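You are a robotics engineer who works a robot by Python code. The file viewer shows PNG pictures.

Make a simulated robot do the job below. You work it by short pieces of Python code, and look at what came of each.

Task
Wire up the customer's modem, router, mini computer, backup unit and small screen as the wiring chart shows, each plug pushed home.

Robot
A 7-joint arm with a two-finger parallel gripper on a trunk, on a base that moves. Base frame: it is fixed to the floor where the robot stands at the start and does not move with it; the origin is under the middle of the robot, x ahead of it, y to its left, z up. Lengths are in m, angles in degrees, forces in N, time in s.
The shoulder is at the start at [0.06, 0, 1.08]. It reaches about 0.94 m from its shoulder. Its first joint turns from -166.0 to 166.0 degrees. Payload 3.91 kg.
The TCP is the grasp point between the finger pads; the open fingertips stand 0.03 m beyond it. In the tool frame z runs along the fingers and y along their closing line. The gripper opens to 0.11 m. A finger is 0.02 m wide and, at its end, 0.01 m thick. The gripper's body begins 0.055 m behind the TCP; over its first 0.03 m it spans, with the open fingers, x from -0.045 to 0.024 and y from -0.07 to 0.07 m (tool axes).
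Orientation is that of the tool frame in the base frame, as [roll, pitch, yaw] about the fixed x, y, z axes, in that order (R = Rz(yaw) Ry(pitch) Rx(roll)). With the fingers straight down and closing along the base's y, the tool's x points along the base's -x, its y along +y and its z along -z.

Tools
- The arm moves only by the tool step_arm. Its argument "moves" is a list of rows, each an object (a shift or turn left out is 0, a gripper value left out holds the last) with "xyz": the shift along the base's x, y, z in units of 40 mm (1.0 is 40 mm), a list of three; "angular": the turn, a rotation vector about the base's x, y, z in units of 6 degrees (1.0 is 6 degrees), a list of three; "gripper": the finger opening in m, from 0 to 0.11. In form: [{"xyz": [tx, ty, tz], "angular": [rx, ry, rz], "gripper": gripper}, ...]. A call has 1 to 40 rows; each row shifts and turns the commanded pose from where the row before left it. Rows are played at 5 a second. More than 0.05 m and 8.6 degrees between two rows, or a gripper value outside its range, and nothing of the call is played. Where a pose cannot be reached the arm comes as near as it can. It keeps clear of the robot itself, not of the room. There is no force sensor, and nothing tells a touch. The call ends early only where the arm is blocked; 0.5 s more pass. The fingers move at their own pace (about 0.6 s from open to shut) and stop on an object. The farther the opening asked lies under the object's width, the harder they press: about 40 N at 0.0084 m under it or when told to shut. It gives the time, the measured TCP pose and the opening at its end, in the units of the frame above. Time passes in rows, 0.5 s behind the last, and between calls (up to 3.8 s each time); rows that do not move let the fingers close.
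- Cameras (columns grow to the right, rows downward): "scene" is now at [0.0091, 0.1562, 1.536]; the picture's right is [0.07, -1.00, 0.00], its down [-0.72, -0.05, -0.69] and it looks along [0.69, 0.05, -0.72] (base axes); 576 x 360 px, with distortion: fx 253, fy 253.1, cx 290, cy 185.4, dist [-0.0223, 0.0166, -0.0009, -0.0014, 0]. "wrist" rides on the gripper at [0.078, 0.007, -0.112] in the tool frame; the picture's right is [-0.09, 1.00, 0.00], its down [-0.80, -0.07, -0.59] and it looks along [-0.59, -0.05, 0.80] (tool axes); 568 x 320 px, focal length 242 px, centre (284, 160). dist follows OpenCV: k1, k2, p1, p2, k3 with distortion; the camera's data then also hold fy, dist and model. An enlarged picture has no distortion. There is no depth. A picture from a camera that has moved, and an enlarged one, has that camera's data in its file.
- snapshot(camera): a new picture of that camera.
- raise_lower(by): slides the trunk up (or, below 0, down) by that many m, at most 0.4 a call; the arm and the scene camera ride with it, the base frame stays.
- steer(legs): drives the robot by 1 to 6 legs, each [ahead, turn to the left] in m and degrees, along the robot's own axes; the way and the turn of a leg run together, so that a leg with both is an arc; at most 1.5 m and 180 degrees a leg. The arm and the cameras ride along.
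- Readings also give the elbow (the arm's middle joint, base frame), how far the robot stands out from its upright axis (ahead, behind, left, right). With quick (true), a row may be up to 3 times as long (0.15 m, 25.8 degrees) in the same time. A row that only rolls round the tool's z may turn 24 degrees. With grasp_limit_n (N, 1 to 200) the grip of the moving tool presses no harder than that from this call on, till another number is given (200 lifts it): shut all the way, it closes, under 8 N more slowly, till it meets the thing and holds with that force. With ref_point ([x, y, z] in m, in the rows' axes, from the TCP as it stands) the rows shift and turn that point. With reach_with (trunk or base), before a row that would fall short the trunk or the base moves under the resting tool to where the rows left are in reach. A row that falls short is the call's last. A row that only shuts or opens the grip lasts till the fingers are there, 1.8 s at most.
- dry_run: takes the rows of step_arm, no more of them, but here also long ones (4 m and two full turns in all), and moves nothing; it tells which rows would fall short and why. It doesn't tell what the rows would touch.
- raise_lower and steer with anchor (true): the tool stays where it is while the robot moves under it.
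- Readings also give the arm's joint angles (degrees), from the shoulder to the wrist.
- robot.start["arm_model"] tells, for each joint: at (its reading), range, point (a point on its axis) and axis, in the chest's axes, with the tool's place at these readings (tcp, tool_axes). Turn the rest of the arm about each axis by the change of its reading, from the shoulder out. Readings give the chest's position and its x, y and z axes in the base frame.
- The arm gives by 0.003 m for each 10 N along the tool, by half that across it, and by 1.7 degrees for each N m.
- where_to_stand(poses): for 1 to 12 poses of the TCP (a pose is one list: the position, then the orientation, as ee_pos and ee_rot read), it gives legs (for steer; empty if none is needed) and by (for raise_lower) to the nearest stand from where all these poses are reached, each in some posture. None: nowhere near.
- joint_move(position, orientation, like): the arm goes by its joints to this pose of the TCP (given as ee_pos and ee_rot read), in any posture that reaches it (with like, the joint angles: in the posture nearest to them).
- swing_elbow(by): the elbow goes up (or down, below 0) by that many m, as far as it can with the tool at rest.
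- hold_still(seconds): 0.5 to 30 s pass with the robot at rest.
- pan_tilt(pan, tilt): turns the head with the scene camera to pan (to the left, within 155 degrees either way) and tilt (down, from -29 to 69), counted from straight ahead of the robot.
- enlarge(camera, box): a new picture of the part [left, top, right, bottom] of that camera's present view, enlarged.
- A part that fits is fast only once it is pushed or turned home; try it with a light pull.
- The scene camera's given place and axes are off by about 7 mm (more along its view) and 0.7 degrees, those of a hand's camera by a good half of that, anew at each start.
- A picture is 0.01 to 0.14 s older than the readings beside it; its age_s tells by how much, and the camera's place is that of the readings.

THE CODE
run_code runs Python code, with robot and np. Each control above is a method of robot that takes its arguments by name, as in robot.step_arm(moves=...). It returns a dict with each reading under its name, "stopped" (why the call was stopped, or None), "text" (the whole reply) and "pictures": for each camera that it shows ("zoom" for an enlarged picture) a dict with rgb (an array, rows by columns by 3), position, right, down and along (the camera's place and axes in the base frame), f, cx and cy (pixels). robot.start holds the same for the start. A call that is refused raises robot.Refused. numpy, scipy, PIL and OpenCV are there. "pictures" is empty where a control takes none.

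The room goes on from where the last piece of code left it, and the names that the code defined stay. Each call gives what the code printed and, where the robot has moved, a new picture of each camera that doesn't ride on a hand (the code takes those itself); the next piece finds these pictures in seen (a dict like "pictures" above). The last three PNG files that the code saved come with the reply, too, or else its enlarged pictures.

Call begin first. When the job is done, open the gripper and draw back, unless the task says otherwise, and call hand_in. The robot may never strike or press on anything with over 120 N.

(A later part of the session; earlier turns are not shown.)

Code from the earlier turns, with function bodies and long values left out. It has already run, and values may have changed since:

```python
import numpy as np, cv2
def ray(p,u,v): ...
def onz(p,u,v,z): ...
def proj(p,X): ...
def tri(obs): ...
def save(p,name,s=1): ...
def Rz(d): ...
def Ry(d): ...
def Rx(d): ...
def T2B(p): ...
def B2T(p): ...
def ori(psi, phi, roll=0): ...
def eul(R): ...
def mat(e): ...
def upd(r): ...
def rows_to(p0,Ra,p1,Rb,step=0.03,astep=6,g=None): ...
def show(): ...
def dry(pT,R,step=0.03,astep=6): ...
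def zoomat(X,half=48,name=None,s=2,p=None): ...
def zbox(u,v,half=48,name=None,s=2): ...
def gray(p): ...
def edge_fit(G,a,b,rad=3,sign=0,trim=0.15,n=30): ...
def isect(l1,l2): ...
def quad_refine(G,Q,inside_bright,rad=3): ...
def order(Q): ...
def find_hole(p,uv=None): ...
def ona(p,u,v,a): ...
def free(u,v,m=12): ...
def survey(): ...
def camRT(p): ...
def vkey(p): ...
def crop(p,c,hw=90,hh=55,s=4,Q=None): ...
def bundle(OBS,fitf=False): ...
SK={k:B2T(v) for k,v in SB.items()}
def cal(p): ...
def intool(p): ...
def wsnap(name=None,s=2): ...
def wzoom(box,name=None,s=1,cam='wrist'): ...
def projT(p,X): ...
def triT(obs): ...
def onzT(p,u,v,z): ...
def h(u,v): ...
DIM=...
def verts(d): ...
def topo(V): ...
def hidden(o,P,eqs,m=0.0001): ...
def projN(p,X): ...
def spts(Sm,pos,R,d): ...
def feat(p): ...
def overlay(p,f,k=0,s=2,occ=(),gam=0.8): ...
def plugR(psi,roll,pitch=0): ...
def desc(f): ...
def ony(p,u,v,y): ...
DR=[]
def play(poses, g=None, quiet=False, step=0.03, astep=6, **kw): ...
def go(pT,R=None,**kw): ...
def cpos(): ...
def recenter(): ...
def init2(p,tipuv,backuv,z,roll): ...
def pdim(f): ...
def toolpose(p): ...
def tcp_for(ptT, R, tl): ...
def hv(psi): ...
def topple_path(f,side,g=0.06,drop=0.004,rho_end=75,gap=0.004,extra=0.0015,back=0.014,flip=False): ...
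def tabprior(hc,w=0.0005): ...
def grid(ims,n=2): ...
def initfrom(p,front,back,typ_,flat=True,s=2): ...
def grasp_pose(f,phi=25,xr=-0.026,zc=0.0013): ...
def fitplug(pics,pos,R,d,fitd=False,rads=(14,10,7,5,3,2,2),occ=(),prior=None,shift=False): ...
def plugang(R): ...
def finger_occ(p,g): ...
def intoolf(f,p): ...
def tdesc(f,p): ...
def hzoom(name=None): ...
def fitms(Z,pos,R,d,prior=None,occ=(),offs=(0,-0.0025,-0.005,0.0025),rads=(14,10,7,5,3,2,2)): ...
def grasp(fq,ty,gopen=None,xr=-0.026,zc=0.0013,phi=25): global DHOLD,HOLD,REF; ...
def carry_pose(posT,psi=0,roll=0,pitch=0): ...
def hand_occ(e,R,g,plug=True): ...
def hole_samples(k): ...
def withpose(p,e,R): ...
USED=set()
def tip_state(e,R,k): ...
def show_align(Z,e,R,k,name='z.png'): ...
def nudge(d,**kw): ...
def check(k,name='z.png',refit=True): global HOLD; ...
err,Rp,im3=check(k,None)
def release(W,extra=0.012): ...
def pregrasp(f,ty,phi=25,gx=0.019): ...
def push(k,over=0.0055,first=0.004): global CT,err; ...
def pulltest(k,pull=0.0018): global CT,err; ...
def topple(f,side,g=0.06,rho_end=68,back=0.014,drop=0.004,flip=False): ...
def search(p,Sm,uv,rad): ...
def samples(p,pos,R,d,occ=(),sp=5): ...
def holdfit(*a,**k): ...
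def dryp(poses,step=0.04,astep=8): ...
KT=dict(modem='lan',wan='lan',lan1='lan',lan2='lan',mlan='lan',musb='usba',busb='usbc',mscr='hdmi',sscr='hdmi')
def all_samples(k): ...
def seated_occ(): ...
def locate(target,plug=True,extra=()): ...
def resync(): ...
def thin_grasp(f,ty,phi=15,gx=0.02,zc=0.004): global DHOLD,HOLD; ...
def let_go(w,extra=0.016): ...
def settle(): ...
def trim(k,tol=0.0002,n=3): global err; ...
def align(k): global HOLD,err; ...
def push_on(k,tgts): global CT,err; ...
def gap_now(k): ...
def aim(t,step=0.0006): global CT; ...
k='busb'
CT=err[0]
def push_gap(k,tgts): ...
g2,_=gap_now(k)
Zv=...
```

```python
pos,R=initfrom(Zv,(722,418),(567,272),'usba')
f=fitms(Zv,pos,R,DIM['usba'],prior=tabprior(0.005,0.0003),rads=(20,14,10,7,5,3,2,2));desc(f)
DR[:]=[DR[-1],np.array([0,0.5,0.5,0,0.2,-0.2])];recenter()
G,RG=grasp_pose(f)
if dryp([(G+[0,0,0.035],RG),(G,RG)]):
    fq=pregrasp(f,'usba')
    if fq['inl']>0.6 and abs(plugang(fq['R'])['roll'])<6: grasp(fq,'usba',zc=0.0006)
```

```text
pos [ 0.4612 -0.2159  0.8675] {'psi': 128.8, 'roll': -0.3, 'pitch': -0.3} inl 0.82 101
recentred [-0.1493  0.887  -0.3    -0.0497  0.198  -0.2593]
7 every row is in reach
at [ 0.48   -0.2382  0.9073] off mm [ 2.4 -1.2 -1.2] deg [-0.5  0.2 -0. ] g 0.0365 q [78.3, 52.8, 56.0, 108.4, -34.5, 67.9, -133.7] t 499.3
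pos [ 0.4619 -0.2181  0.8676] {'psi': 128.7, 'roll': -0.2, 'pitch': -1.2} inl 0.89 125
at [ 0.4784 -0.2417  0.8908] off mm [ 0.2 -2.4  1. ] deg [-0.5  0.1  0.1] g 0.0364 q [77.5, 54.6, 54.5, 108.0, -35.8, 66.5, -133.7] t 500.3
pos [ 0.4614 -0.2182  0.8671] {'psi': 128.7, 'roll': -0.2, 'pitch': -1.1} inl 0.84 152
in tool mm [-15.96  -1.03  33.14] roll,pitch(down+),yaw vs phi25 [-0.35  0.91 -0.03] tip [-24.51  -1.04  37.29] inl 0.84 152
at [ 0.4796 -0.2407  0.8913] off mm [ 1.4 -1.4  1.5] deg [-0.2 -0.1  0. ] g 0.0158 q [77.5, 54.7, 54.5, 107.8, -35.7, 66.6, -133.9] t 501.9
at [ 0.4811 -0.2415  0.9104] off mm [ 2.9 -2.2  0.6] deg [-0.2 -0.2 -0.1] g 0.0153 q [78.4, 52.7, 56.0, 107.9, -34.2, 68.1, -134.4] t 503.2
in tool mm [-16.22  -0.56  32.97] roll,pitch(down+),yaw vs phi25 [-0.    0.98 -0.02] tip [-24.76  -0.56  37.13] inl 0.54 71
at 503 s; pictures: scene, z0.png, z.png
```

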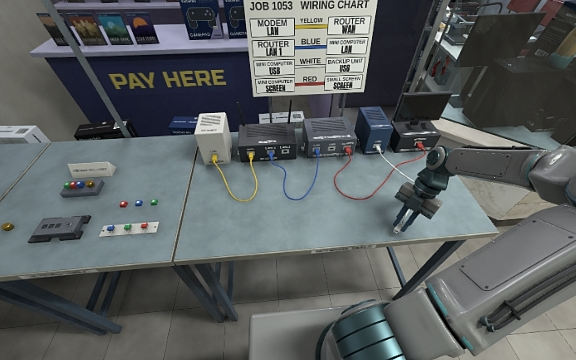

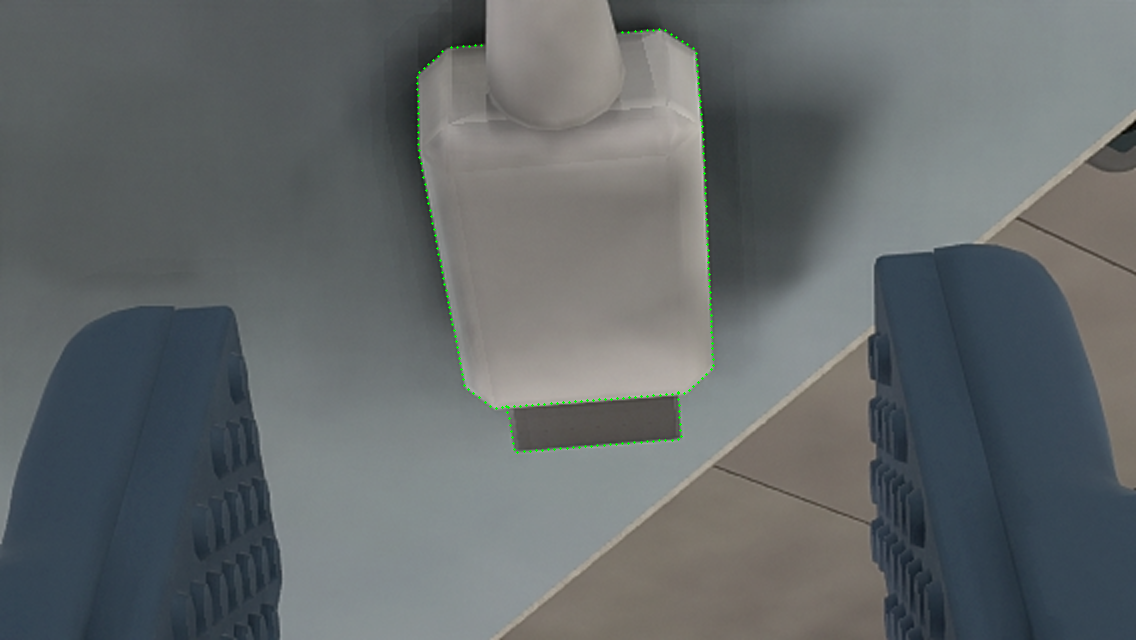

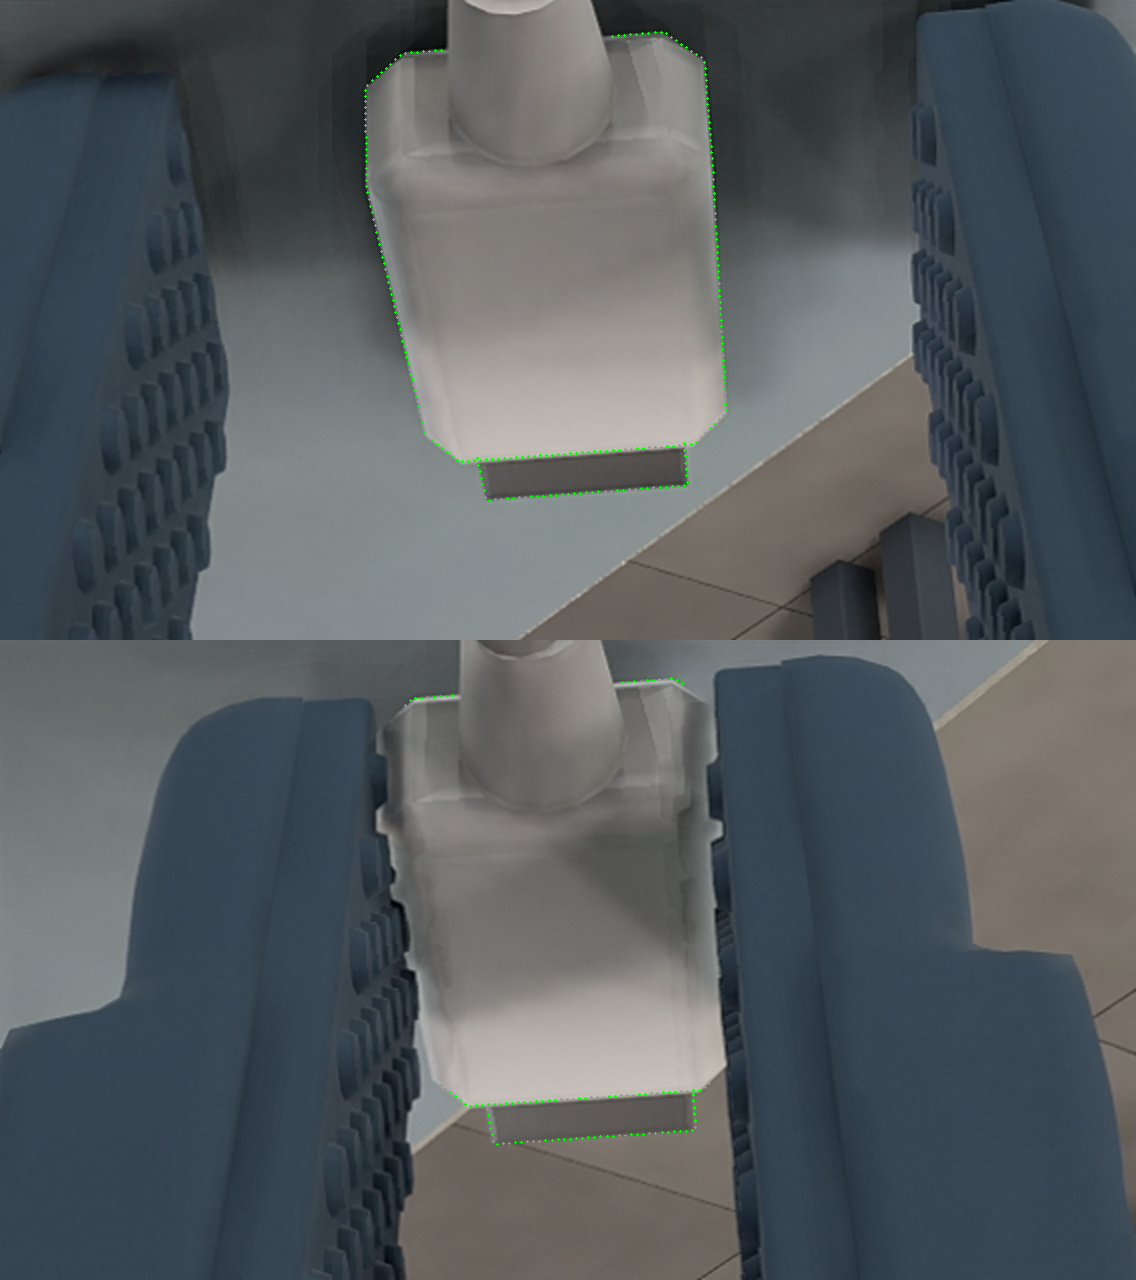

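```python
k='musb'
DR[:]=DR[-4:];recenter()
path=[carry_pose([0.49,-0.19,0.93],115),carry_pose([0.58,-0.125,0.96],75),carry_pose([0.68,-0.093,0.96],30),carry_pose([0.755,-0.093,0.94],3),carry_pose([0.785,SK[k][1],SK[k][2]+0.003],0)]
if dryp(path,0.04,10):
    play(path,step=0.012,astep=4);wsnap('w.png');align(k)
```

```text
recentred [ 1.7218 -1.7909  0.4907 -0.3423 -0.0125  0.0096]
17 every row is in reach
at [ 0.754  -0.0906  0.9349] off mm [-2.   1.9 -1.2] deg [-0.2 -0.4 -0.2] g 0.016 q [14.8, 37.8, 7.4, 101.2, -0.3, 15.2, -10.1] t 511.5
in tool mm [-16.4   -0.45  32.92] roll,pitch(down+),yaw vs phi25 [-0.01  0.84  0.05] tip [-24.95  -0.45  37.06] inl 0.6 72
 located by [('lan2', 112, 0.49), ('mlan', 46, 0.51), ('musb', 70, 0.26), ('mscr', 21, 0.26), ('busb', 53, 0.02)] vs readings mm [-0.8  0.1 -0.2]
 tip-socket mm [-19.69   1.85  -0.66] body gap 29.19 {'psi': -0.0, 'roll': -0.2, 'pitch': 0.5}
in tool mm [-16.27  -0.47  32.98] roll,pitch(down+),yaw vs phi25 [-0.02  1.    0.01] tip [-24.81  -0.47  37.14] inl 0.74 72
 located by [('mlan', 46, 0.21), ('musb', 36, 0.47), ('mscr', 29, 0.23), ('busb', 53, 0.01)] vs readings mm [-0.7  0.2 -0.6]
 tip-socket mm [-2.78 -1.18 -0.47] body gap 12.28 {'psi': -0.0, 'roll': -0.2, 'pitch': 0.4}
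in tool mm [-16.28  -0.47  32.99] roll,pitch(down+),yaw vs phi25 [0.01 1.16 0.05] tip [-24.81  -0.46  37.18] inl 0.83 72
 located by [('lan2', 112, 0.47), ('mlan', 46, 0.22), ('musb', 42, 0.41), ('mscr', 34, 0.22), ('busb', 53, 0.21)] vs readings mm [-0.6  0.3 -0.8]
 tip-socket mm [-2.38  0.04 -0.08] body gap 11.88 {'psi': -0.1, 'roll': -0.2, 'pitch': 0.4}
in tool mm [-16.28  -0.47  32.99] roll,pitch(down+),yaw vs phi25 [0.01 1.16 0.05] tip [-24.81  -0.46  37.18] inl 0.83 72
 located by [('lan2', 112, 0.49), ('mlan', 46, 0.24), ('musb', 42, 0.5), ('mscr', 34, 0.23), ('busb', 53, 0.19)] vs readings mm [-0.6  0.3 -0.8]
 tip-socket mm [-2.38  0.03 -0.08] body gap 11.88 {'psi': -0.1, 'roll': -0.2, 'pitch': 0.4}
at 518 s; pictures: scene, w.png, z0.png
```

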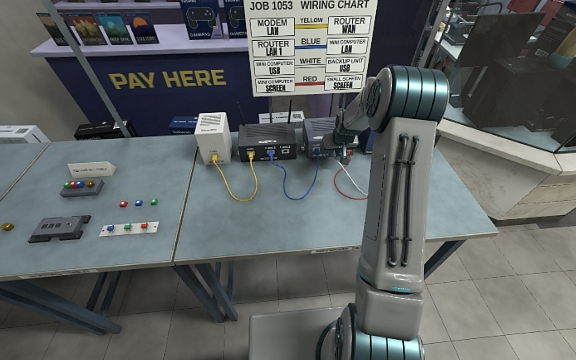

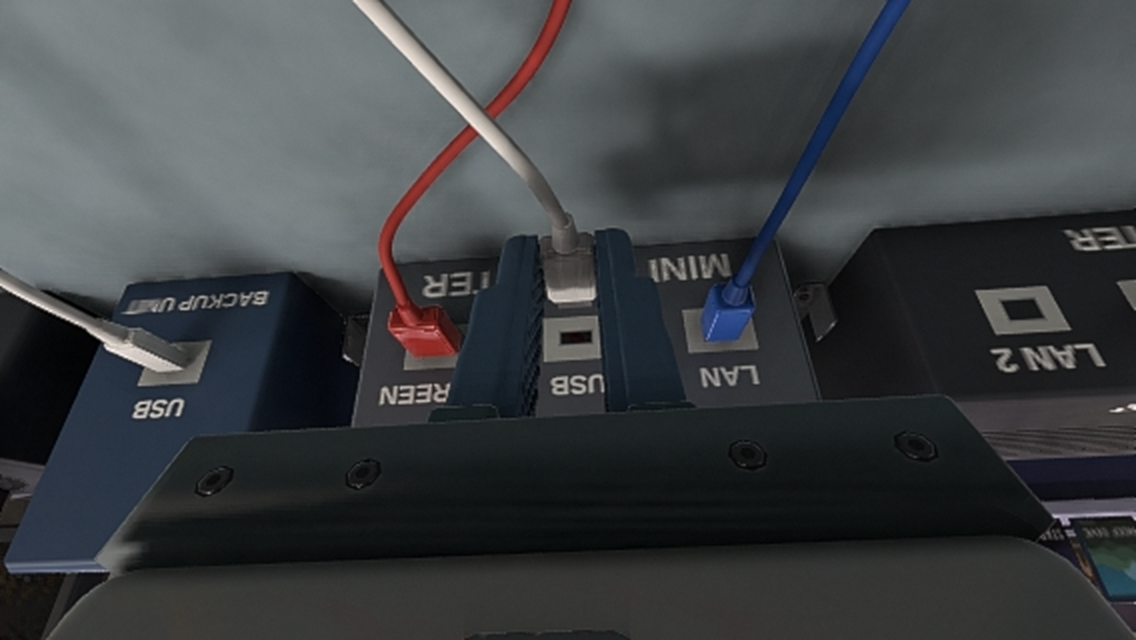

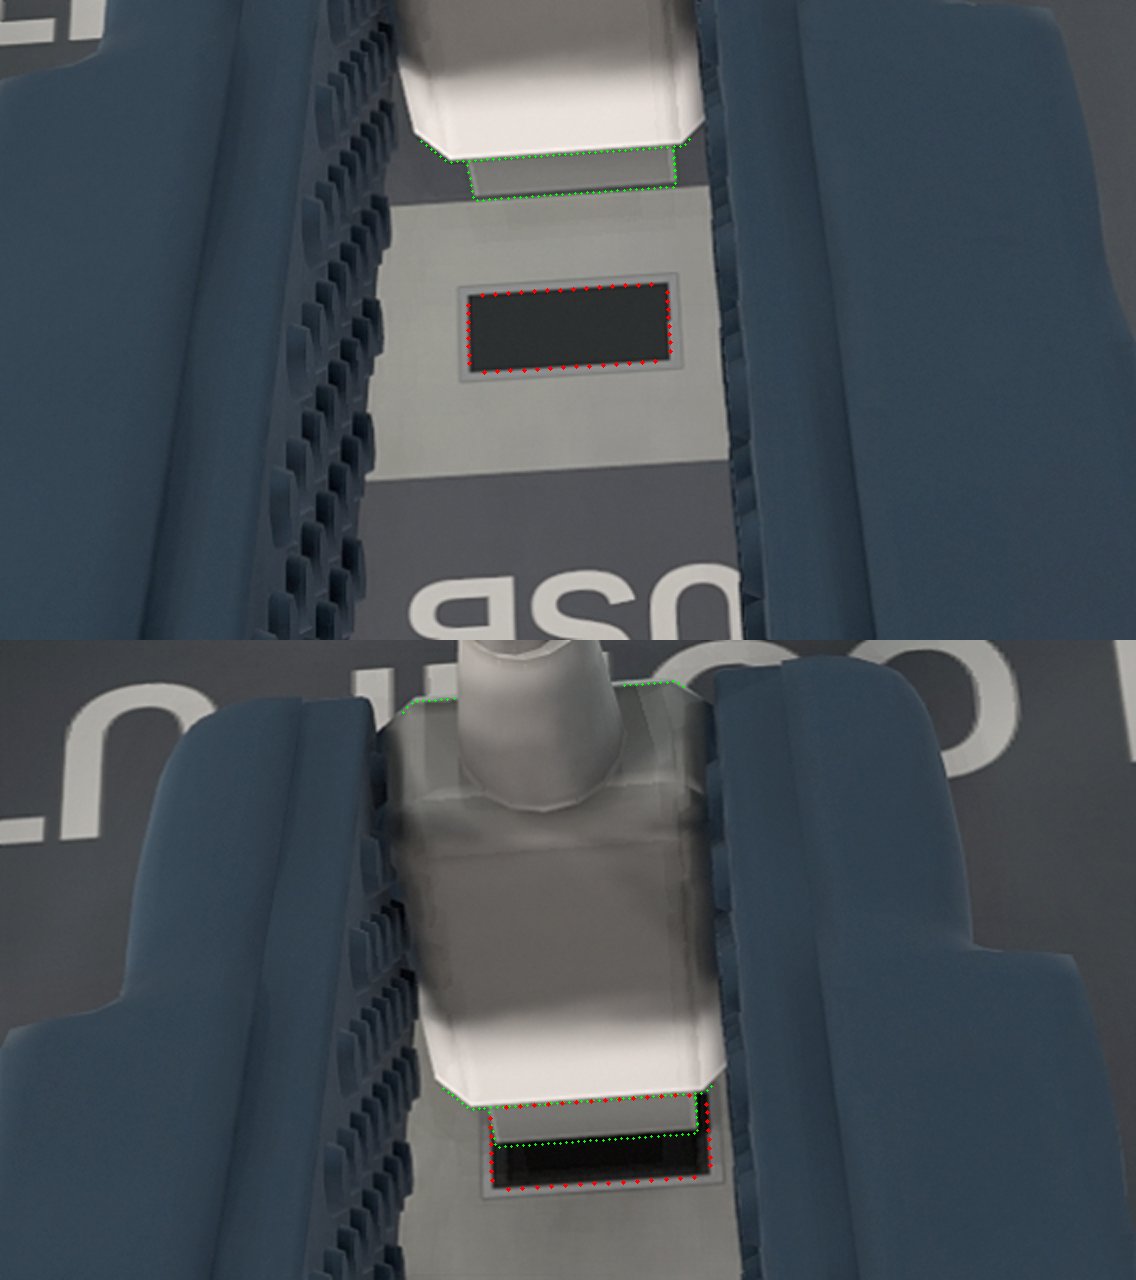

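```python
CT=err[0]
push_on(k,[0.0,0.002,0.0045])
```

```text
aim 0.0
in tool mm [-16.27  -0.47  32.99] roll,pitch(down+),yaw vs phi25 [-0.    1.21  0.03] tip [-24.8   -0.46  37.19] inl 0.81 72
 located by [('mlan', 46, 0.4), ('musb', 37, 0.22), ('mscr', 38, 0.19), ('busb', 53, 0.22)] vs readings mm [-0.5 -0.1 -0.6]
 tip-socket mm [-0.17 -0.08  0.47] body gap 9.67 {'psi': -0.1, 'roll': -0.2, 'pitch': 0.5}
aim 2.0
in tool mm [-16.25  -0.47  33.01] roll,pitch(down+),yaw vs phi25 [-0.02  1.42  0.03] tip [-24.76  -0.47  37.23] inl 0.88 72
 located by [('mlan', 46, 0.0), ('musb', 20, 0.01), ('mscr', 40, 0.01), ('busb', 53, 0.03)] vs readings mm [-0.8 -0.3 -0.6]
 tip-socket mm [ 1.43 -0.24  0.39] body gap 8.07 {'psi': -0.0, 'roll': -0.2, 'pitch': 0.3}
aim 4.5
in tool mm [-16.3   -0.46  32.98] roll,pitch(down+),yaw vs phi25 [0.03 1.07 0.  ] tip [-24.83  -0.46  37.16] inl 0.83 72
 located by [('mlan', 46, 0.22), ('musb', 19, 0.0), ('mscr', 41, 0.24), ('busb', 53, 0.02)] vs readings mm [-1.6  0.   0.2]
 tip-socket mm [ 2.15 -0.16  0.34] body gap 7.35 {'psi': -0.2, 'roll': -0.2, 'pitch': 0.1}
depths [-0.17  1.43  2.15]
at 522 s; pictures: scene, z.png
```

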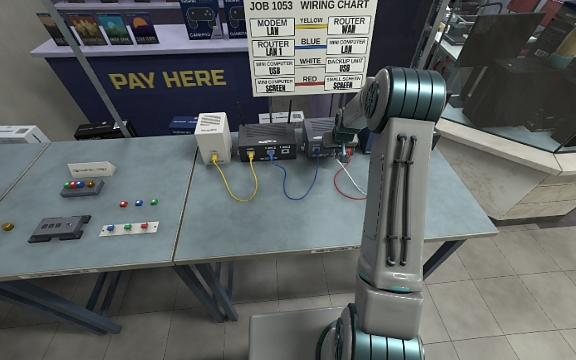

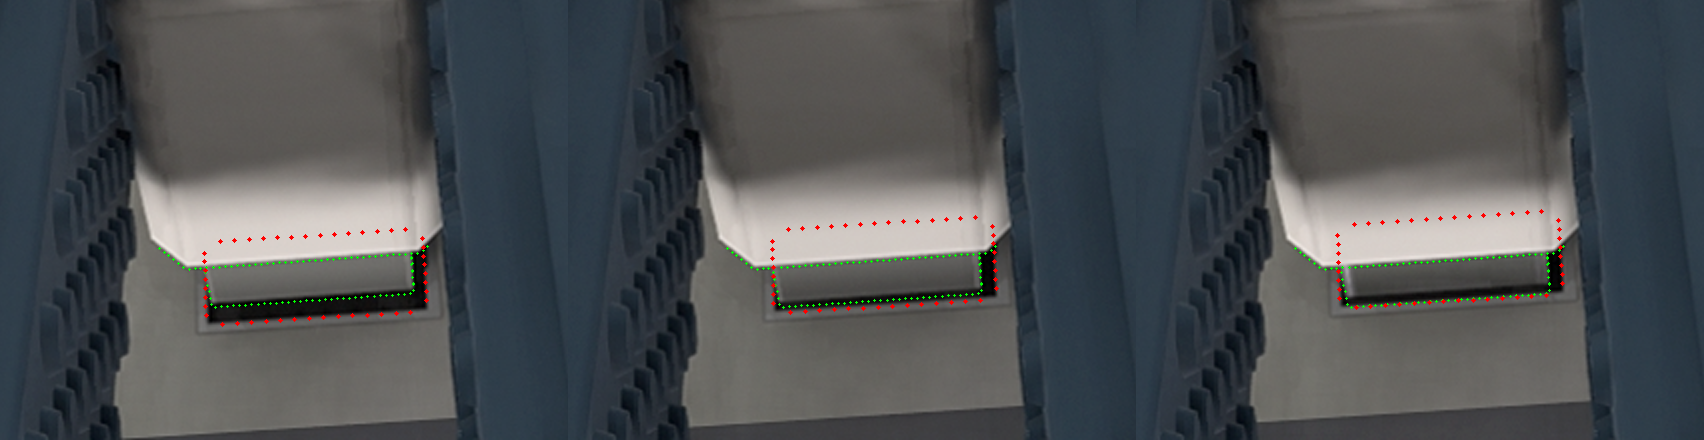

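```python
push_gap(k,[0.006,0.0075,0.009,0.0105,0.012,0.0135,0.015,0.016])
```

```text
aim 4.5 gap by plate edge mm 6.75
aim 6.0 gap by plate edge mm 5.5
aim 7.5 gap by plate edge mm 4.95
aim 9.0 gap by plate edge mm 4.4
aim 10.5 gap by plate edge mm 1.6
aim 12.0 gap by plate edge mm 0.1
aim 13.5 gap by plate edge mm -0.0
aim 15.0 gap by plate edge mm -0.25
aim 16.0 gap by plate edge mm -0.25
at 528 s; pictures: scene, z.png
```

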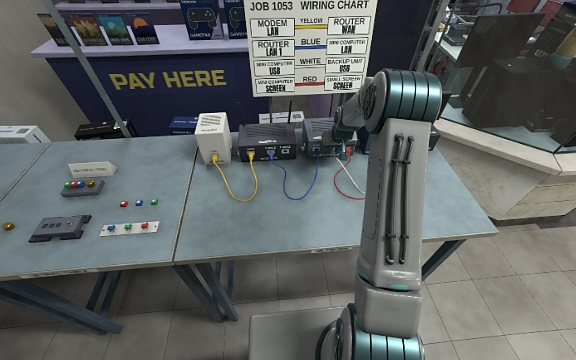

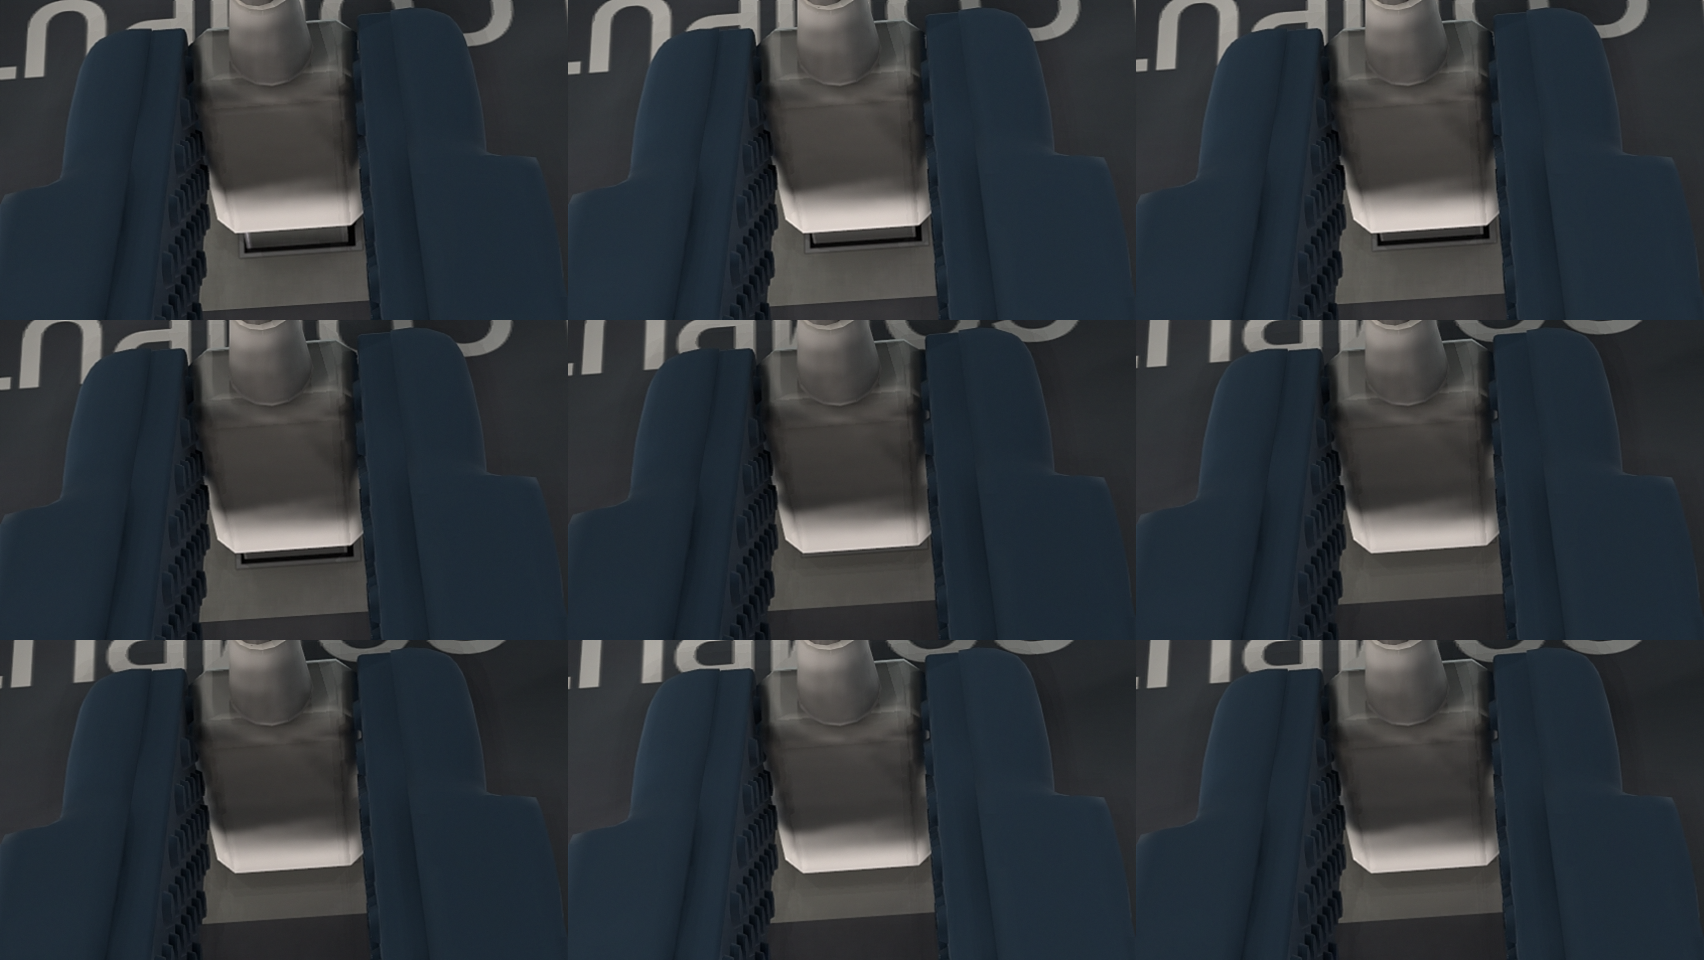

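```python
aim(0.0078);g2,_=gap_now(k)
aim(0.0102);g3,_=gap_now(k)
assert g2<0.0006
release(0.017);USED.add(k)
go([0.73,-0.093,1.03],ori(0,15),g=0.09,quiet=True)
def seatview(keys,psi):
    out=[]
    for kk in keys:
        sg=1 if psi>0 else -1
        go([0.757,SK[kk][1]+sg*0.0,1.045],ori(psi,0),quiet=True);settle()
        Z=zoomat(SK[kk]-[0.01,0,0],36);d=DIM[KT[kk]]
        im=cv2.resize(((Z['rgb']/255.)**0.7*255).astype(np.uint8),None,fx=1,fy=1);cv2.putText(im,kk,(8,24),0,0.8,(0,255,0),2);out.append(im);SV[kk]=Z
    return out
SV={}
ps=[(np.array([0.74,-0.093,1.045]),ori(-90,0))]+[(np.array([0.757,SK[kk][1],1.045]),ori(-90,0)) for kk in ('sscr',)]
ok=dryp(ps,0.06,12)
ps=[(np.array([0.74,-0.093,1.045]),ori(90,0))]+[(np.array([0.757,SK[kk][1],1.045]),ori(90,0)) for kk in ('modem',)]
ok2=dryp(ps,0.06,12)
```

```text
aim 7.8 gap by plate edge mm -0.05
aim 10.2 gap by plate edge mm -0.0
at [ 0.7683 -0.0916  0.9806] off mm [ 0.2  1.6 -0.5] deg [-0.1 -0.2 -0.1] g 0.0289 q [14.6, 35.3, 7.3, 96.4, 0.0, 22.7, -9.8] t 535.6
14 would fall short: row 14 (row 14: the arm is stretched; short by 0.059 m and 0.0 degrees; no clear posture reaches the last pose from here; it does with the base 0.2 m ahead and 0.0 to the left; it does with the tool turned by [-12.0, -27.0, 0.0] degrees about the base axes; with reach_with the robot looks for a place from which the rows are in reach)
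16 every row is in reach
at 537 s; pictures: scene, 1304_zoom.png, 1307_zoom.png
```

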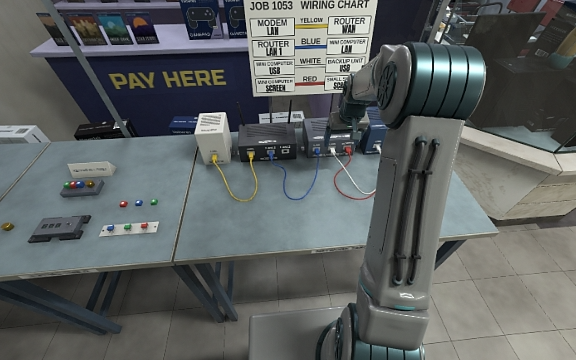

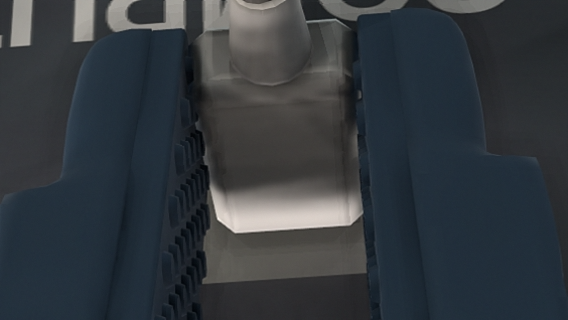

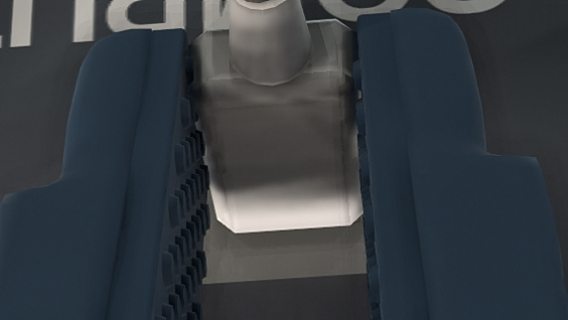

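```python
def seatview(keys,psi):
    out=[]
    for kk in keys:
        sg=1 if psi>0 else -1
        tgt=(np.array([0.75,SK[kk][1]-sg*0.06,1.05]),ori(psi,22))
        if not dryp([tgt],0.06,12): continue
        play([tgt],quiet=True,step=0.025);settle()
        Z=zoomat(SK[kk]-[0.01,0,0],30)
        im=((Z['rgb']/255.)**0.7*255).astype(np.uint8).copy();cv2.putText(im,kk,(8,24),0,0.8,(0,255,0),2);out.append(im);SV[kk]=Z
    return out
go([0.70,-0.05,1.07],ori(-60,20),quiet=True)
A=seatview(['musb','mscr','busb','sscr'],-90)
go([0.68,-0.15,1.08],ori(-40,15),quiet=True)
go([0.68,-0.1,1.08],ori(60,15),quiet=True)
B=seatview(['mlan','lan1','wan','modem'],90)
save(grid(A),'z1.png');save(grid(B),'z2.png')
```

```text
3 every row is in reach
2 every row is in reach
2 every row is in reach
3 every row is in reach
3 every row is in reach
3 every row is in reach
2 every row is in reach
3 every row is in reach
at 567 s; pictures: scene, z1.png, z2.png
```

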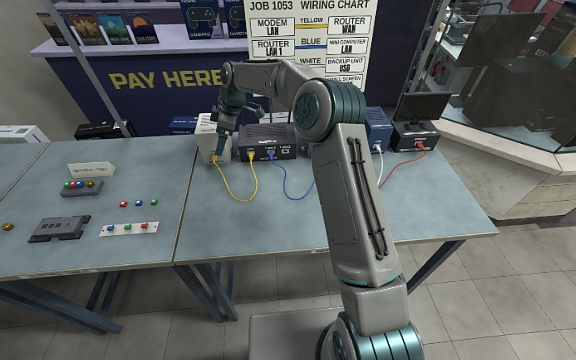

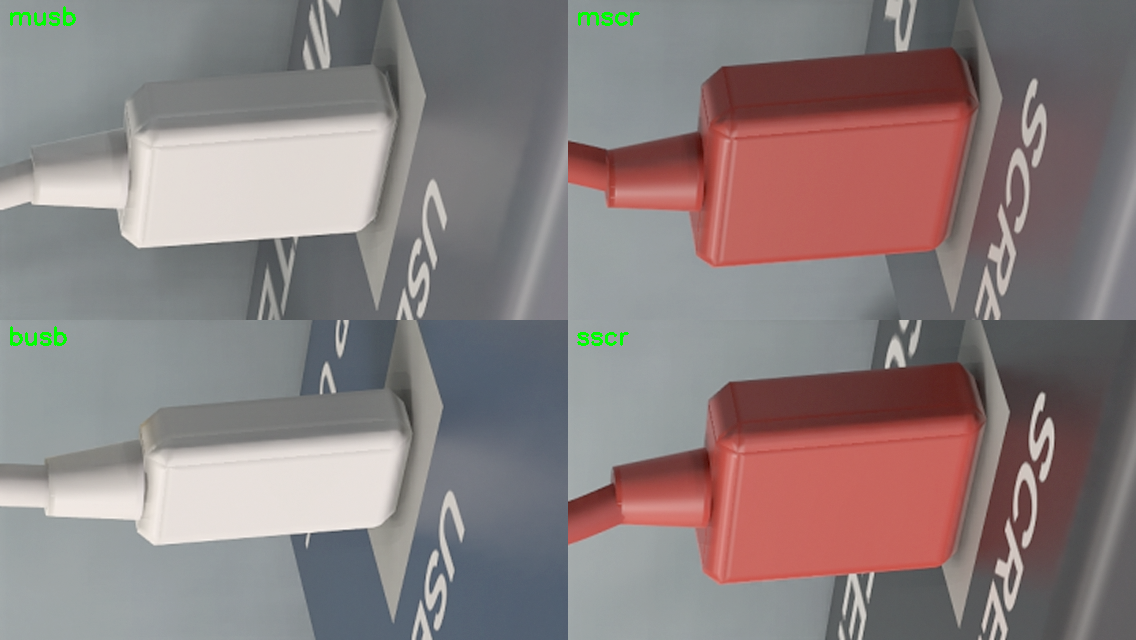

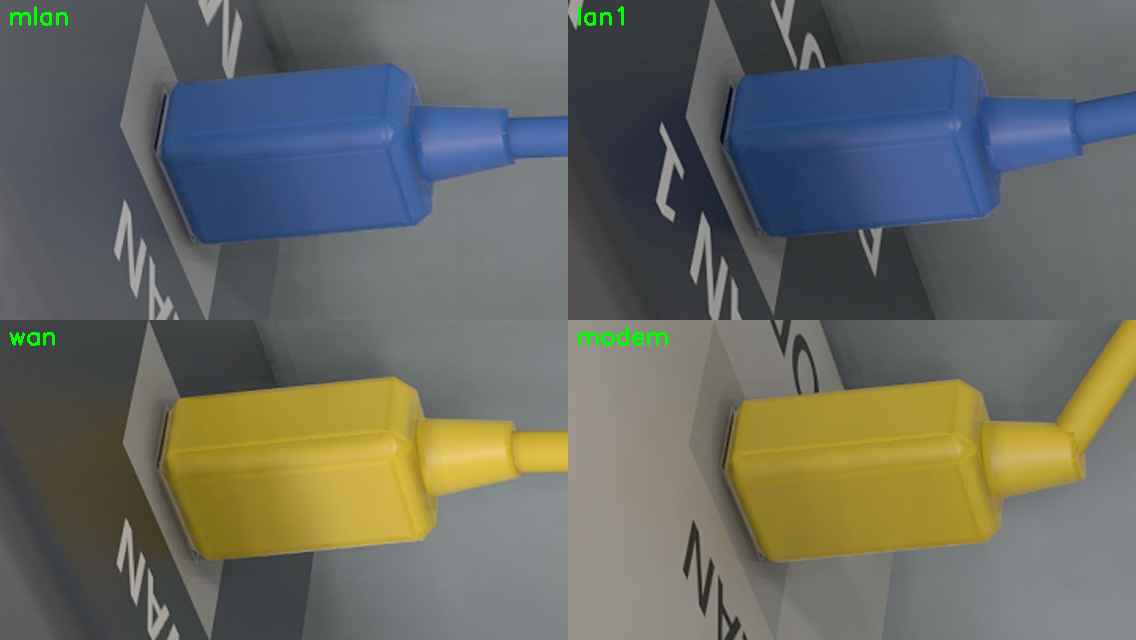

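```python
go([0.62,0.2,1.15],ori(60,10),g=0.11,quiet=True)
path=[(np.array([0.52,-0.05,1.22]),ori(10,0)),(np.array([0.46,-0.33,1.25]),ori(-20,0))]
if dryp(path,0.05,10): play(path)
robot.hold_still(seconds=3)
Sz=wzoom([185,100,325,215],'s1.png',2,cam='scene')
Sz=wzoom([295,90,455,215],'s2.png',2,cam='scene')
```

```text
12 every row is in reach
at [ 0.4588 -0.3296  1.2488] off mm [-1.2  0.4 -1.2] deg [-0.2 -0.3  0.1] g 0.1098 q [32.0, 9.3, -16.7, 86.4, 2.8, 84.2, -29.3] t 572.9
at 576 s; pictures: scene, s1.png, s2.png
```

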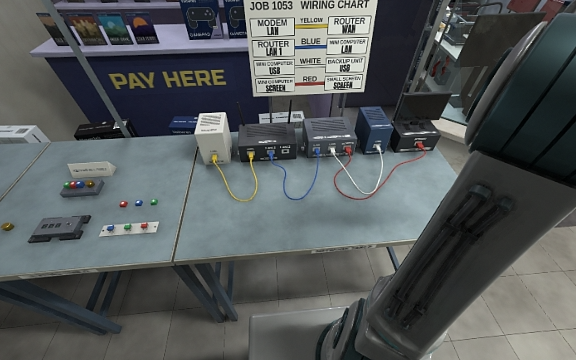

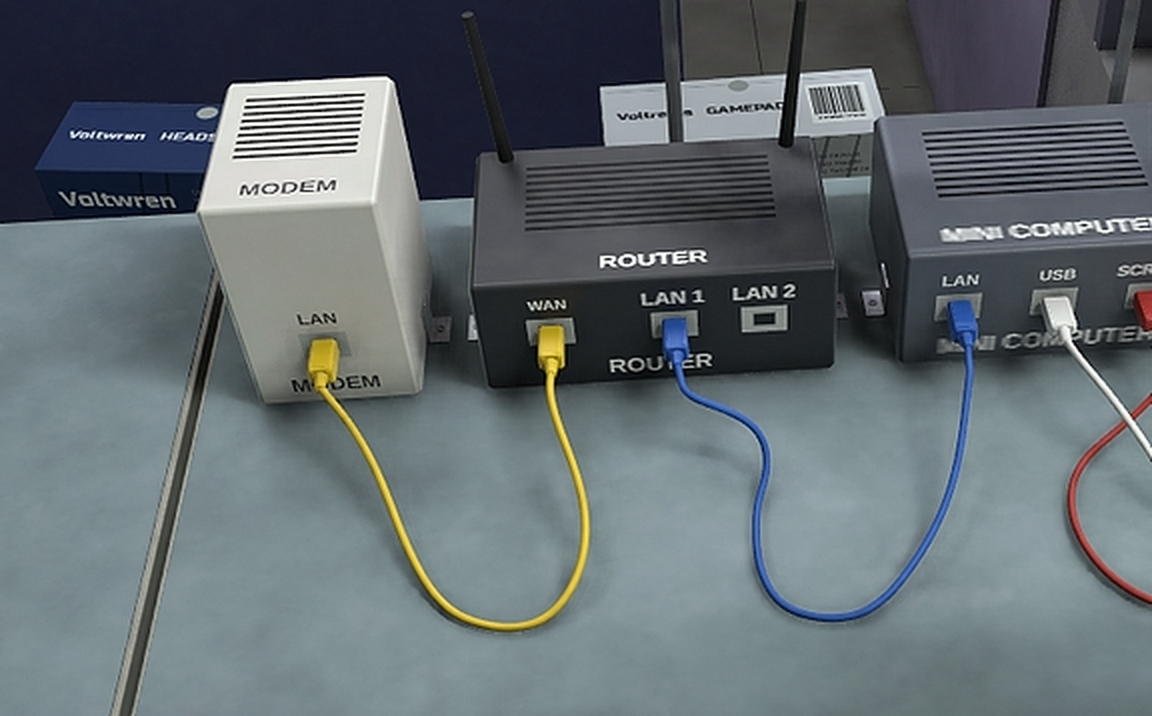

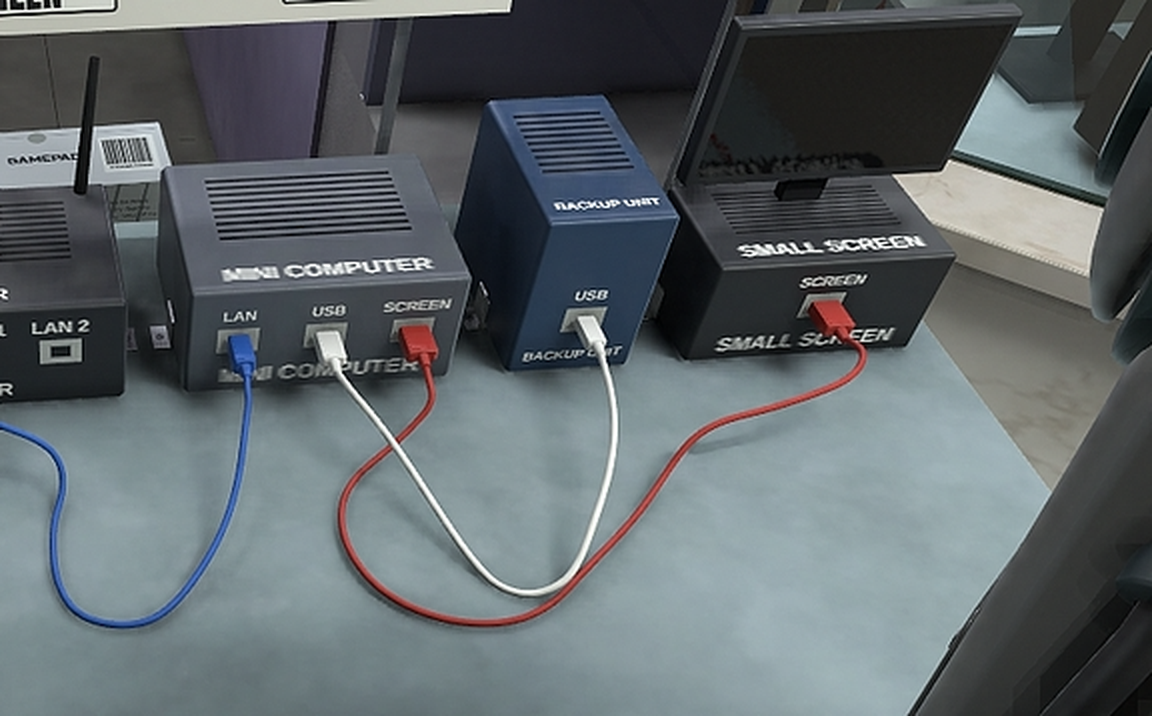

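Request:
hand_in()

```text
Handed in.
```

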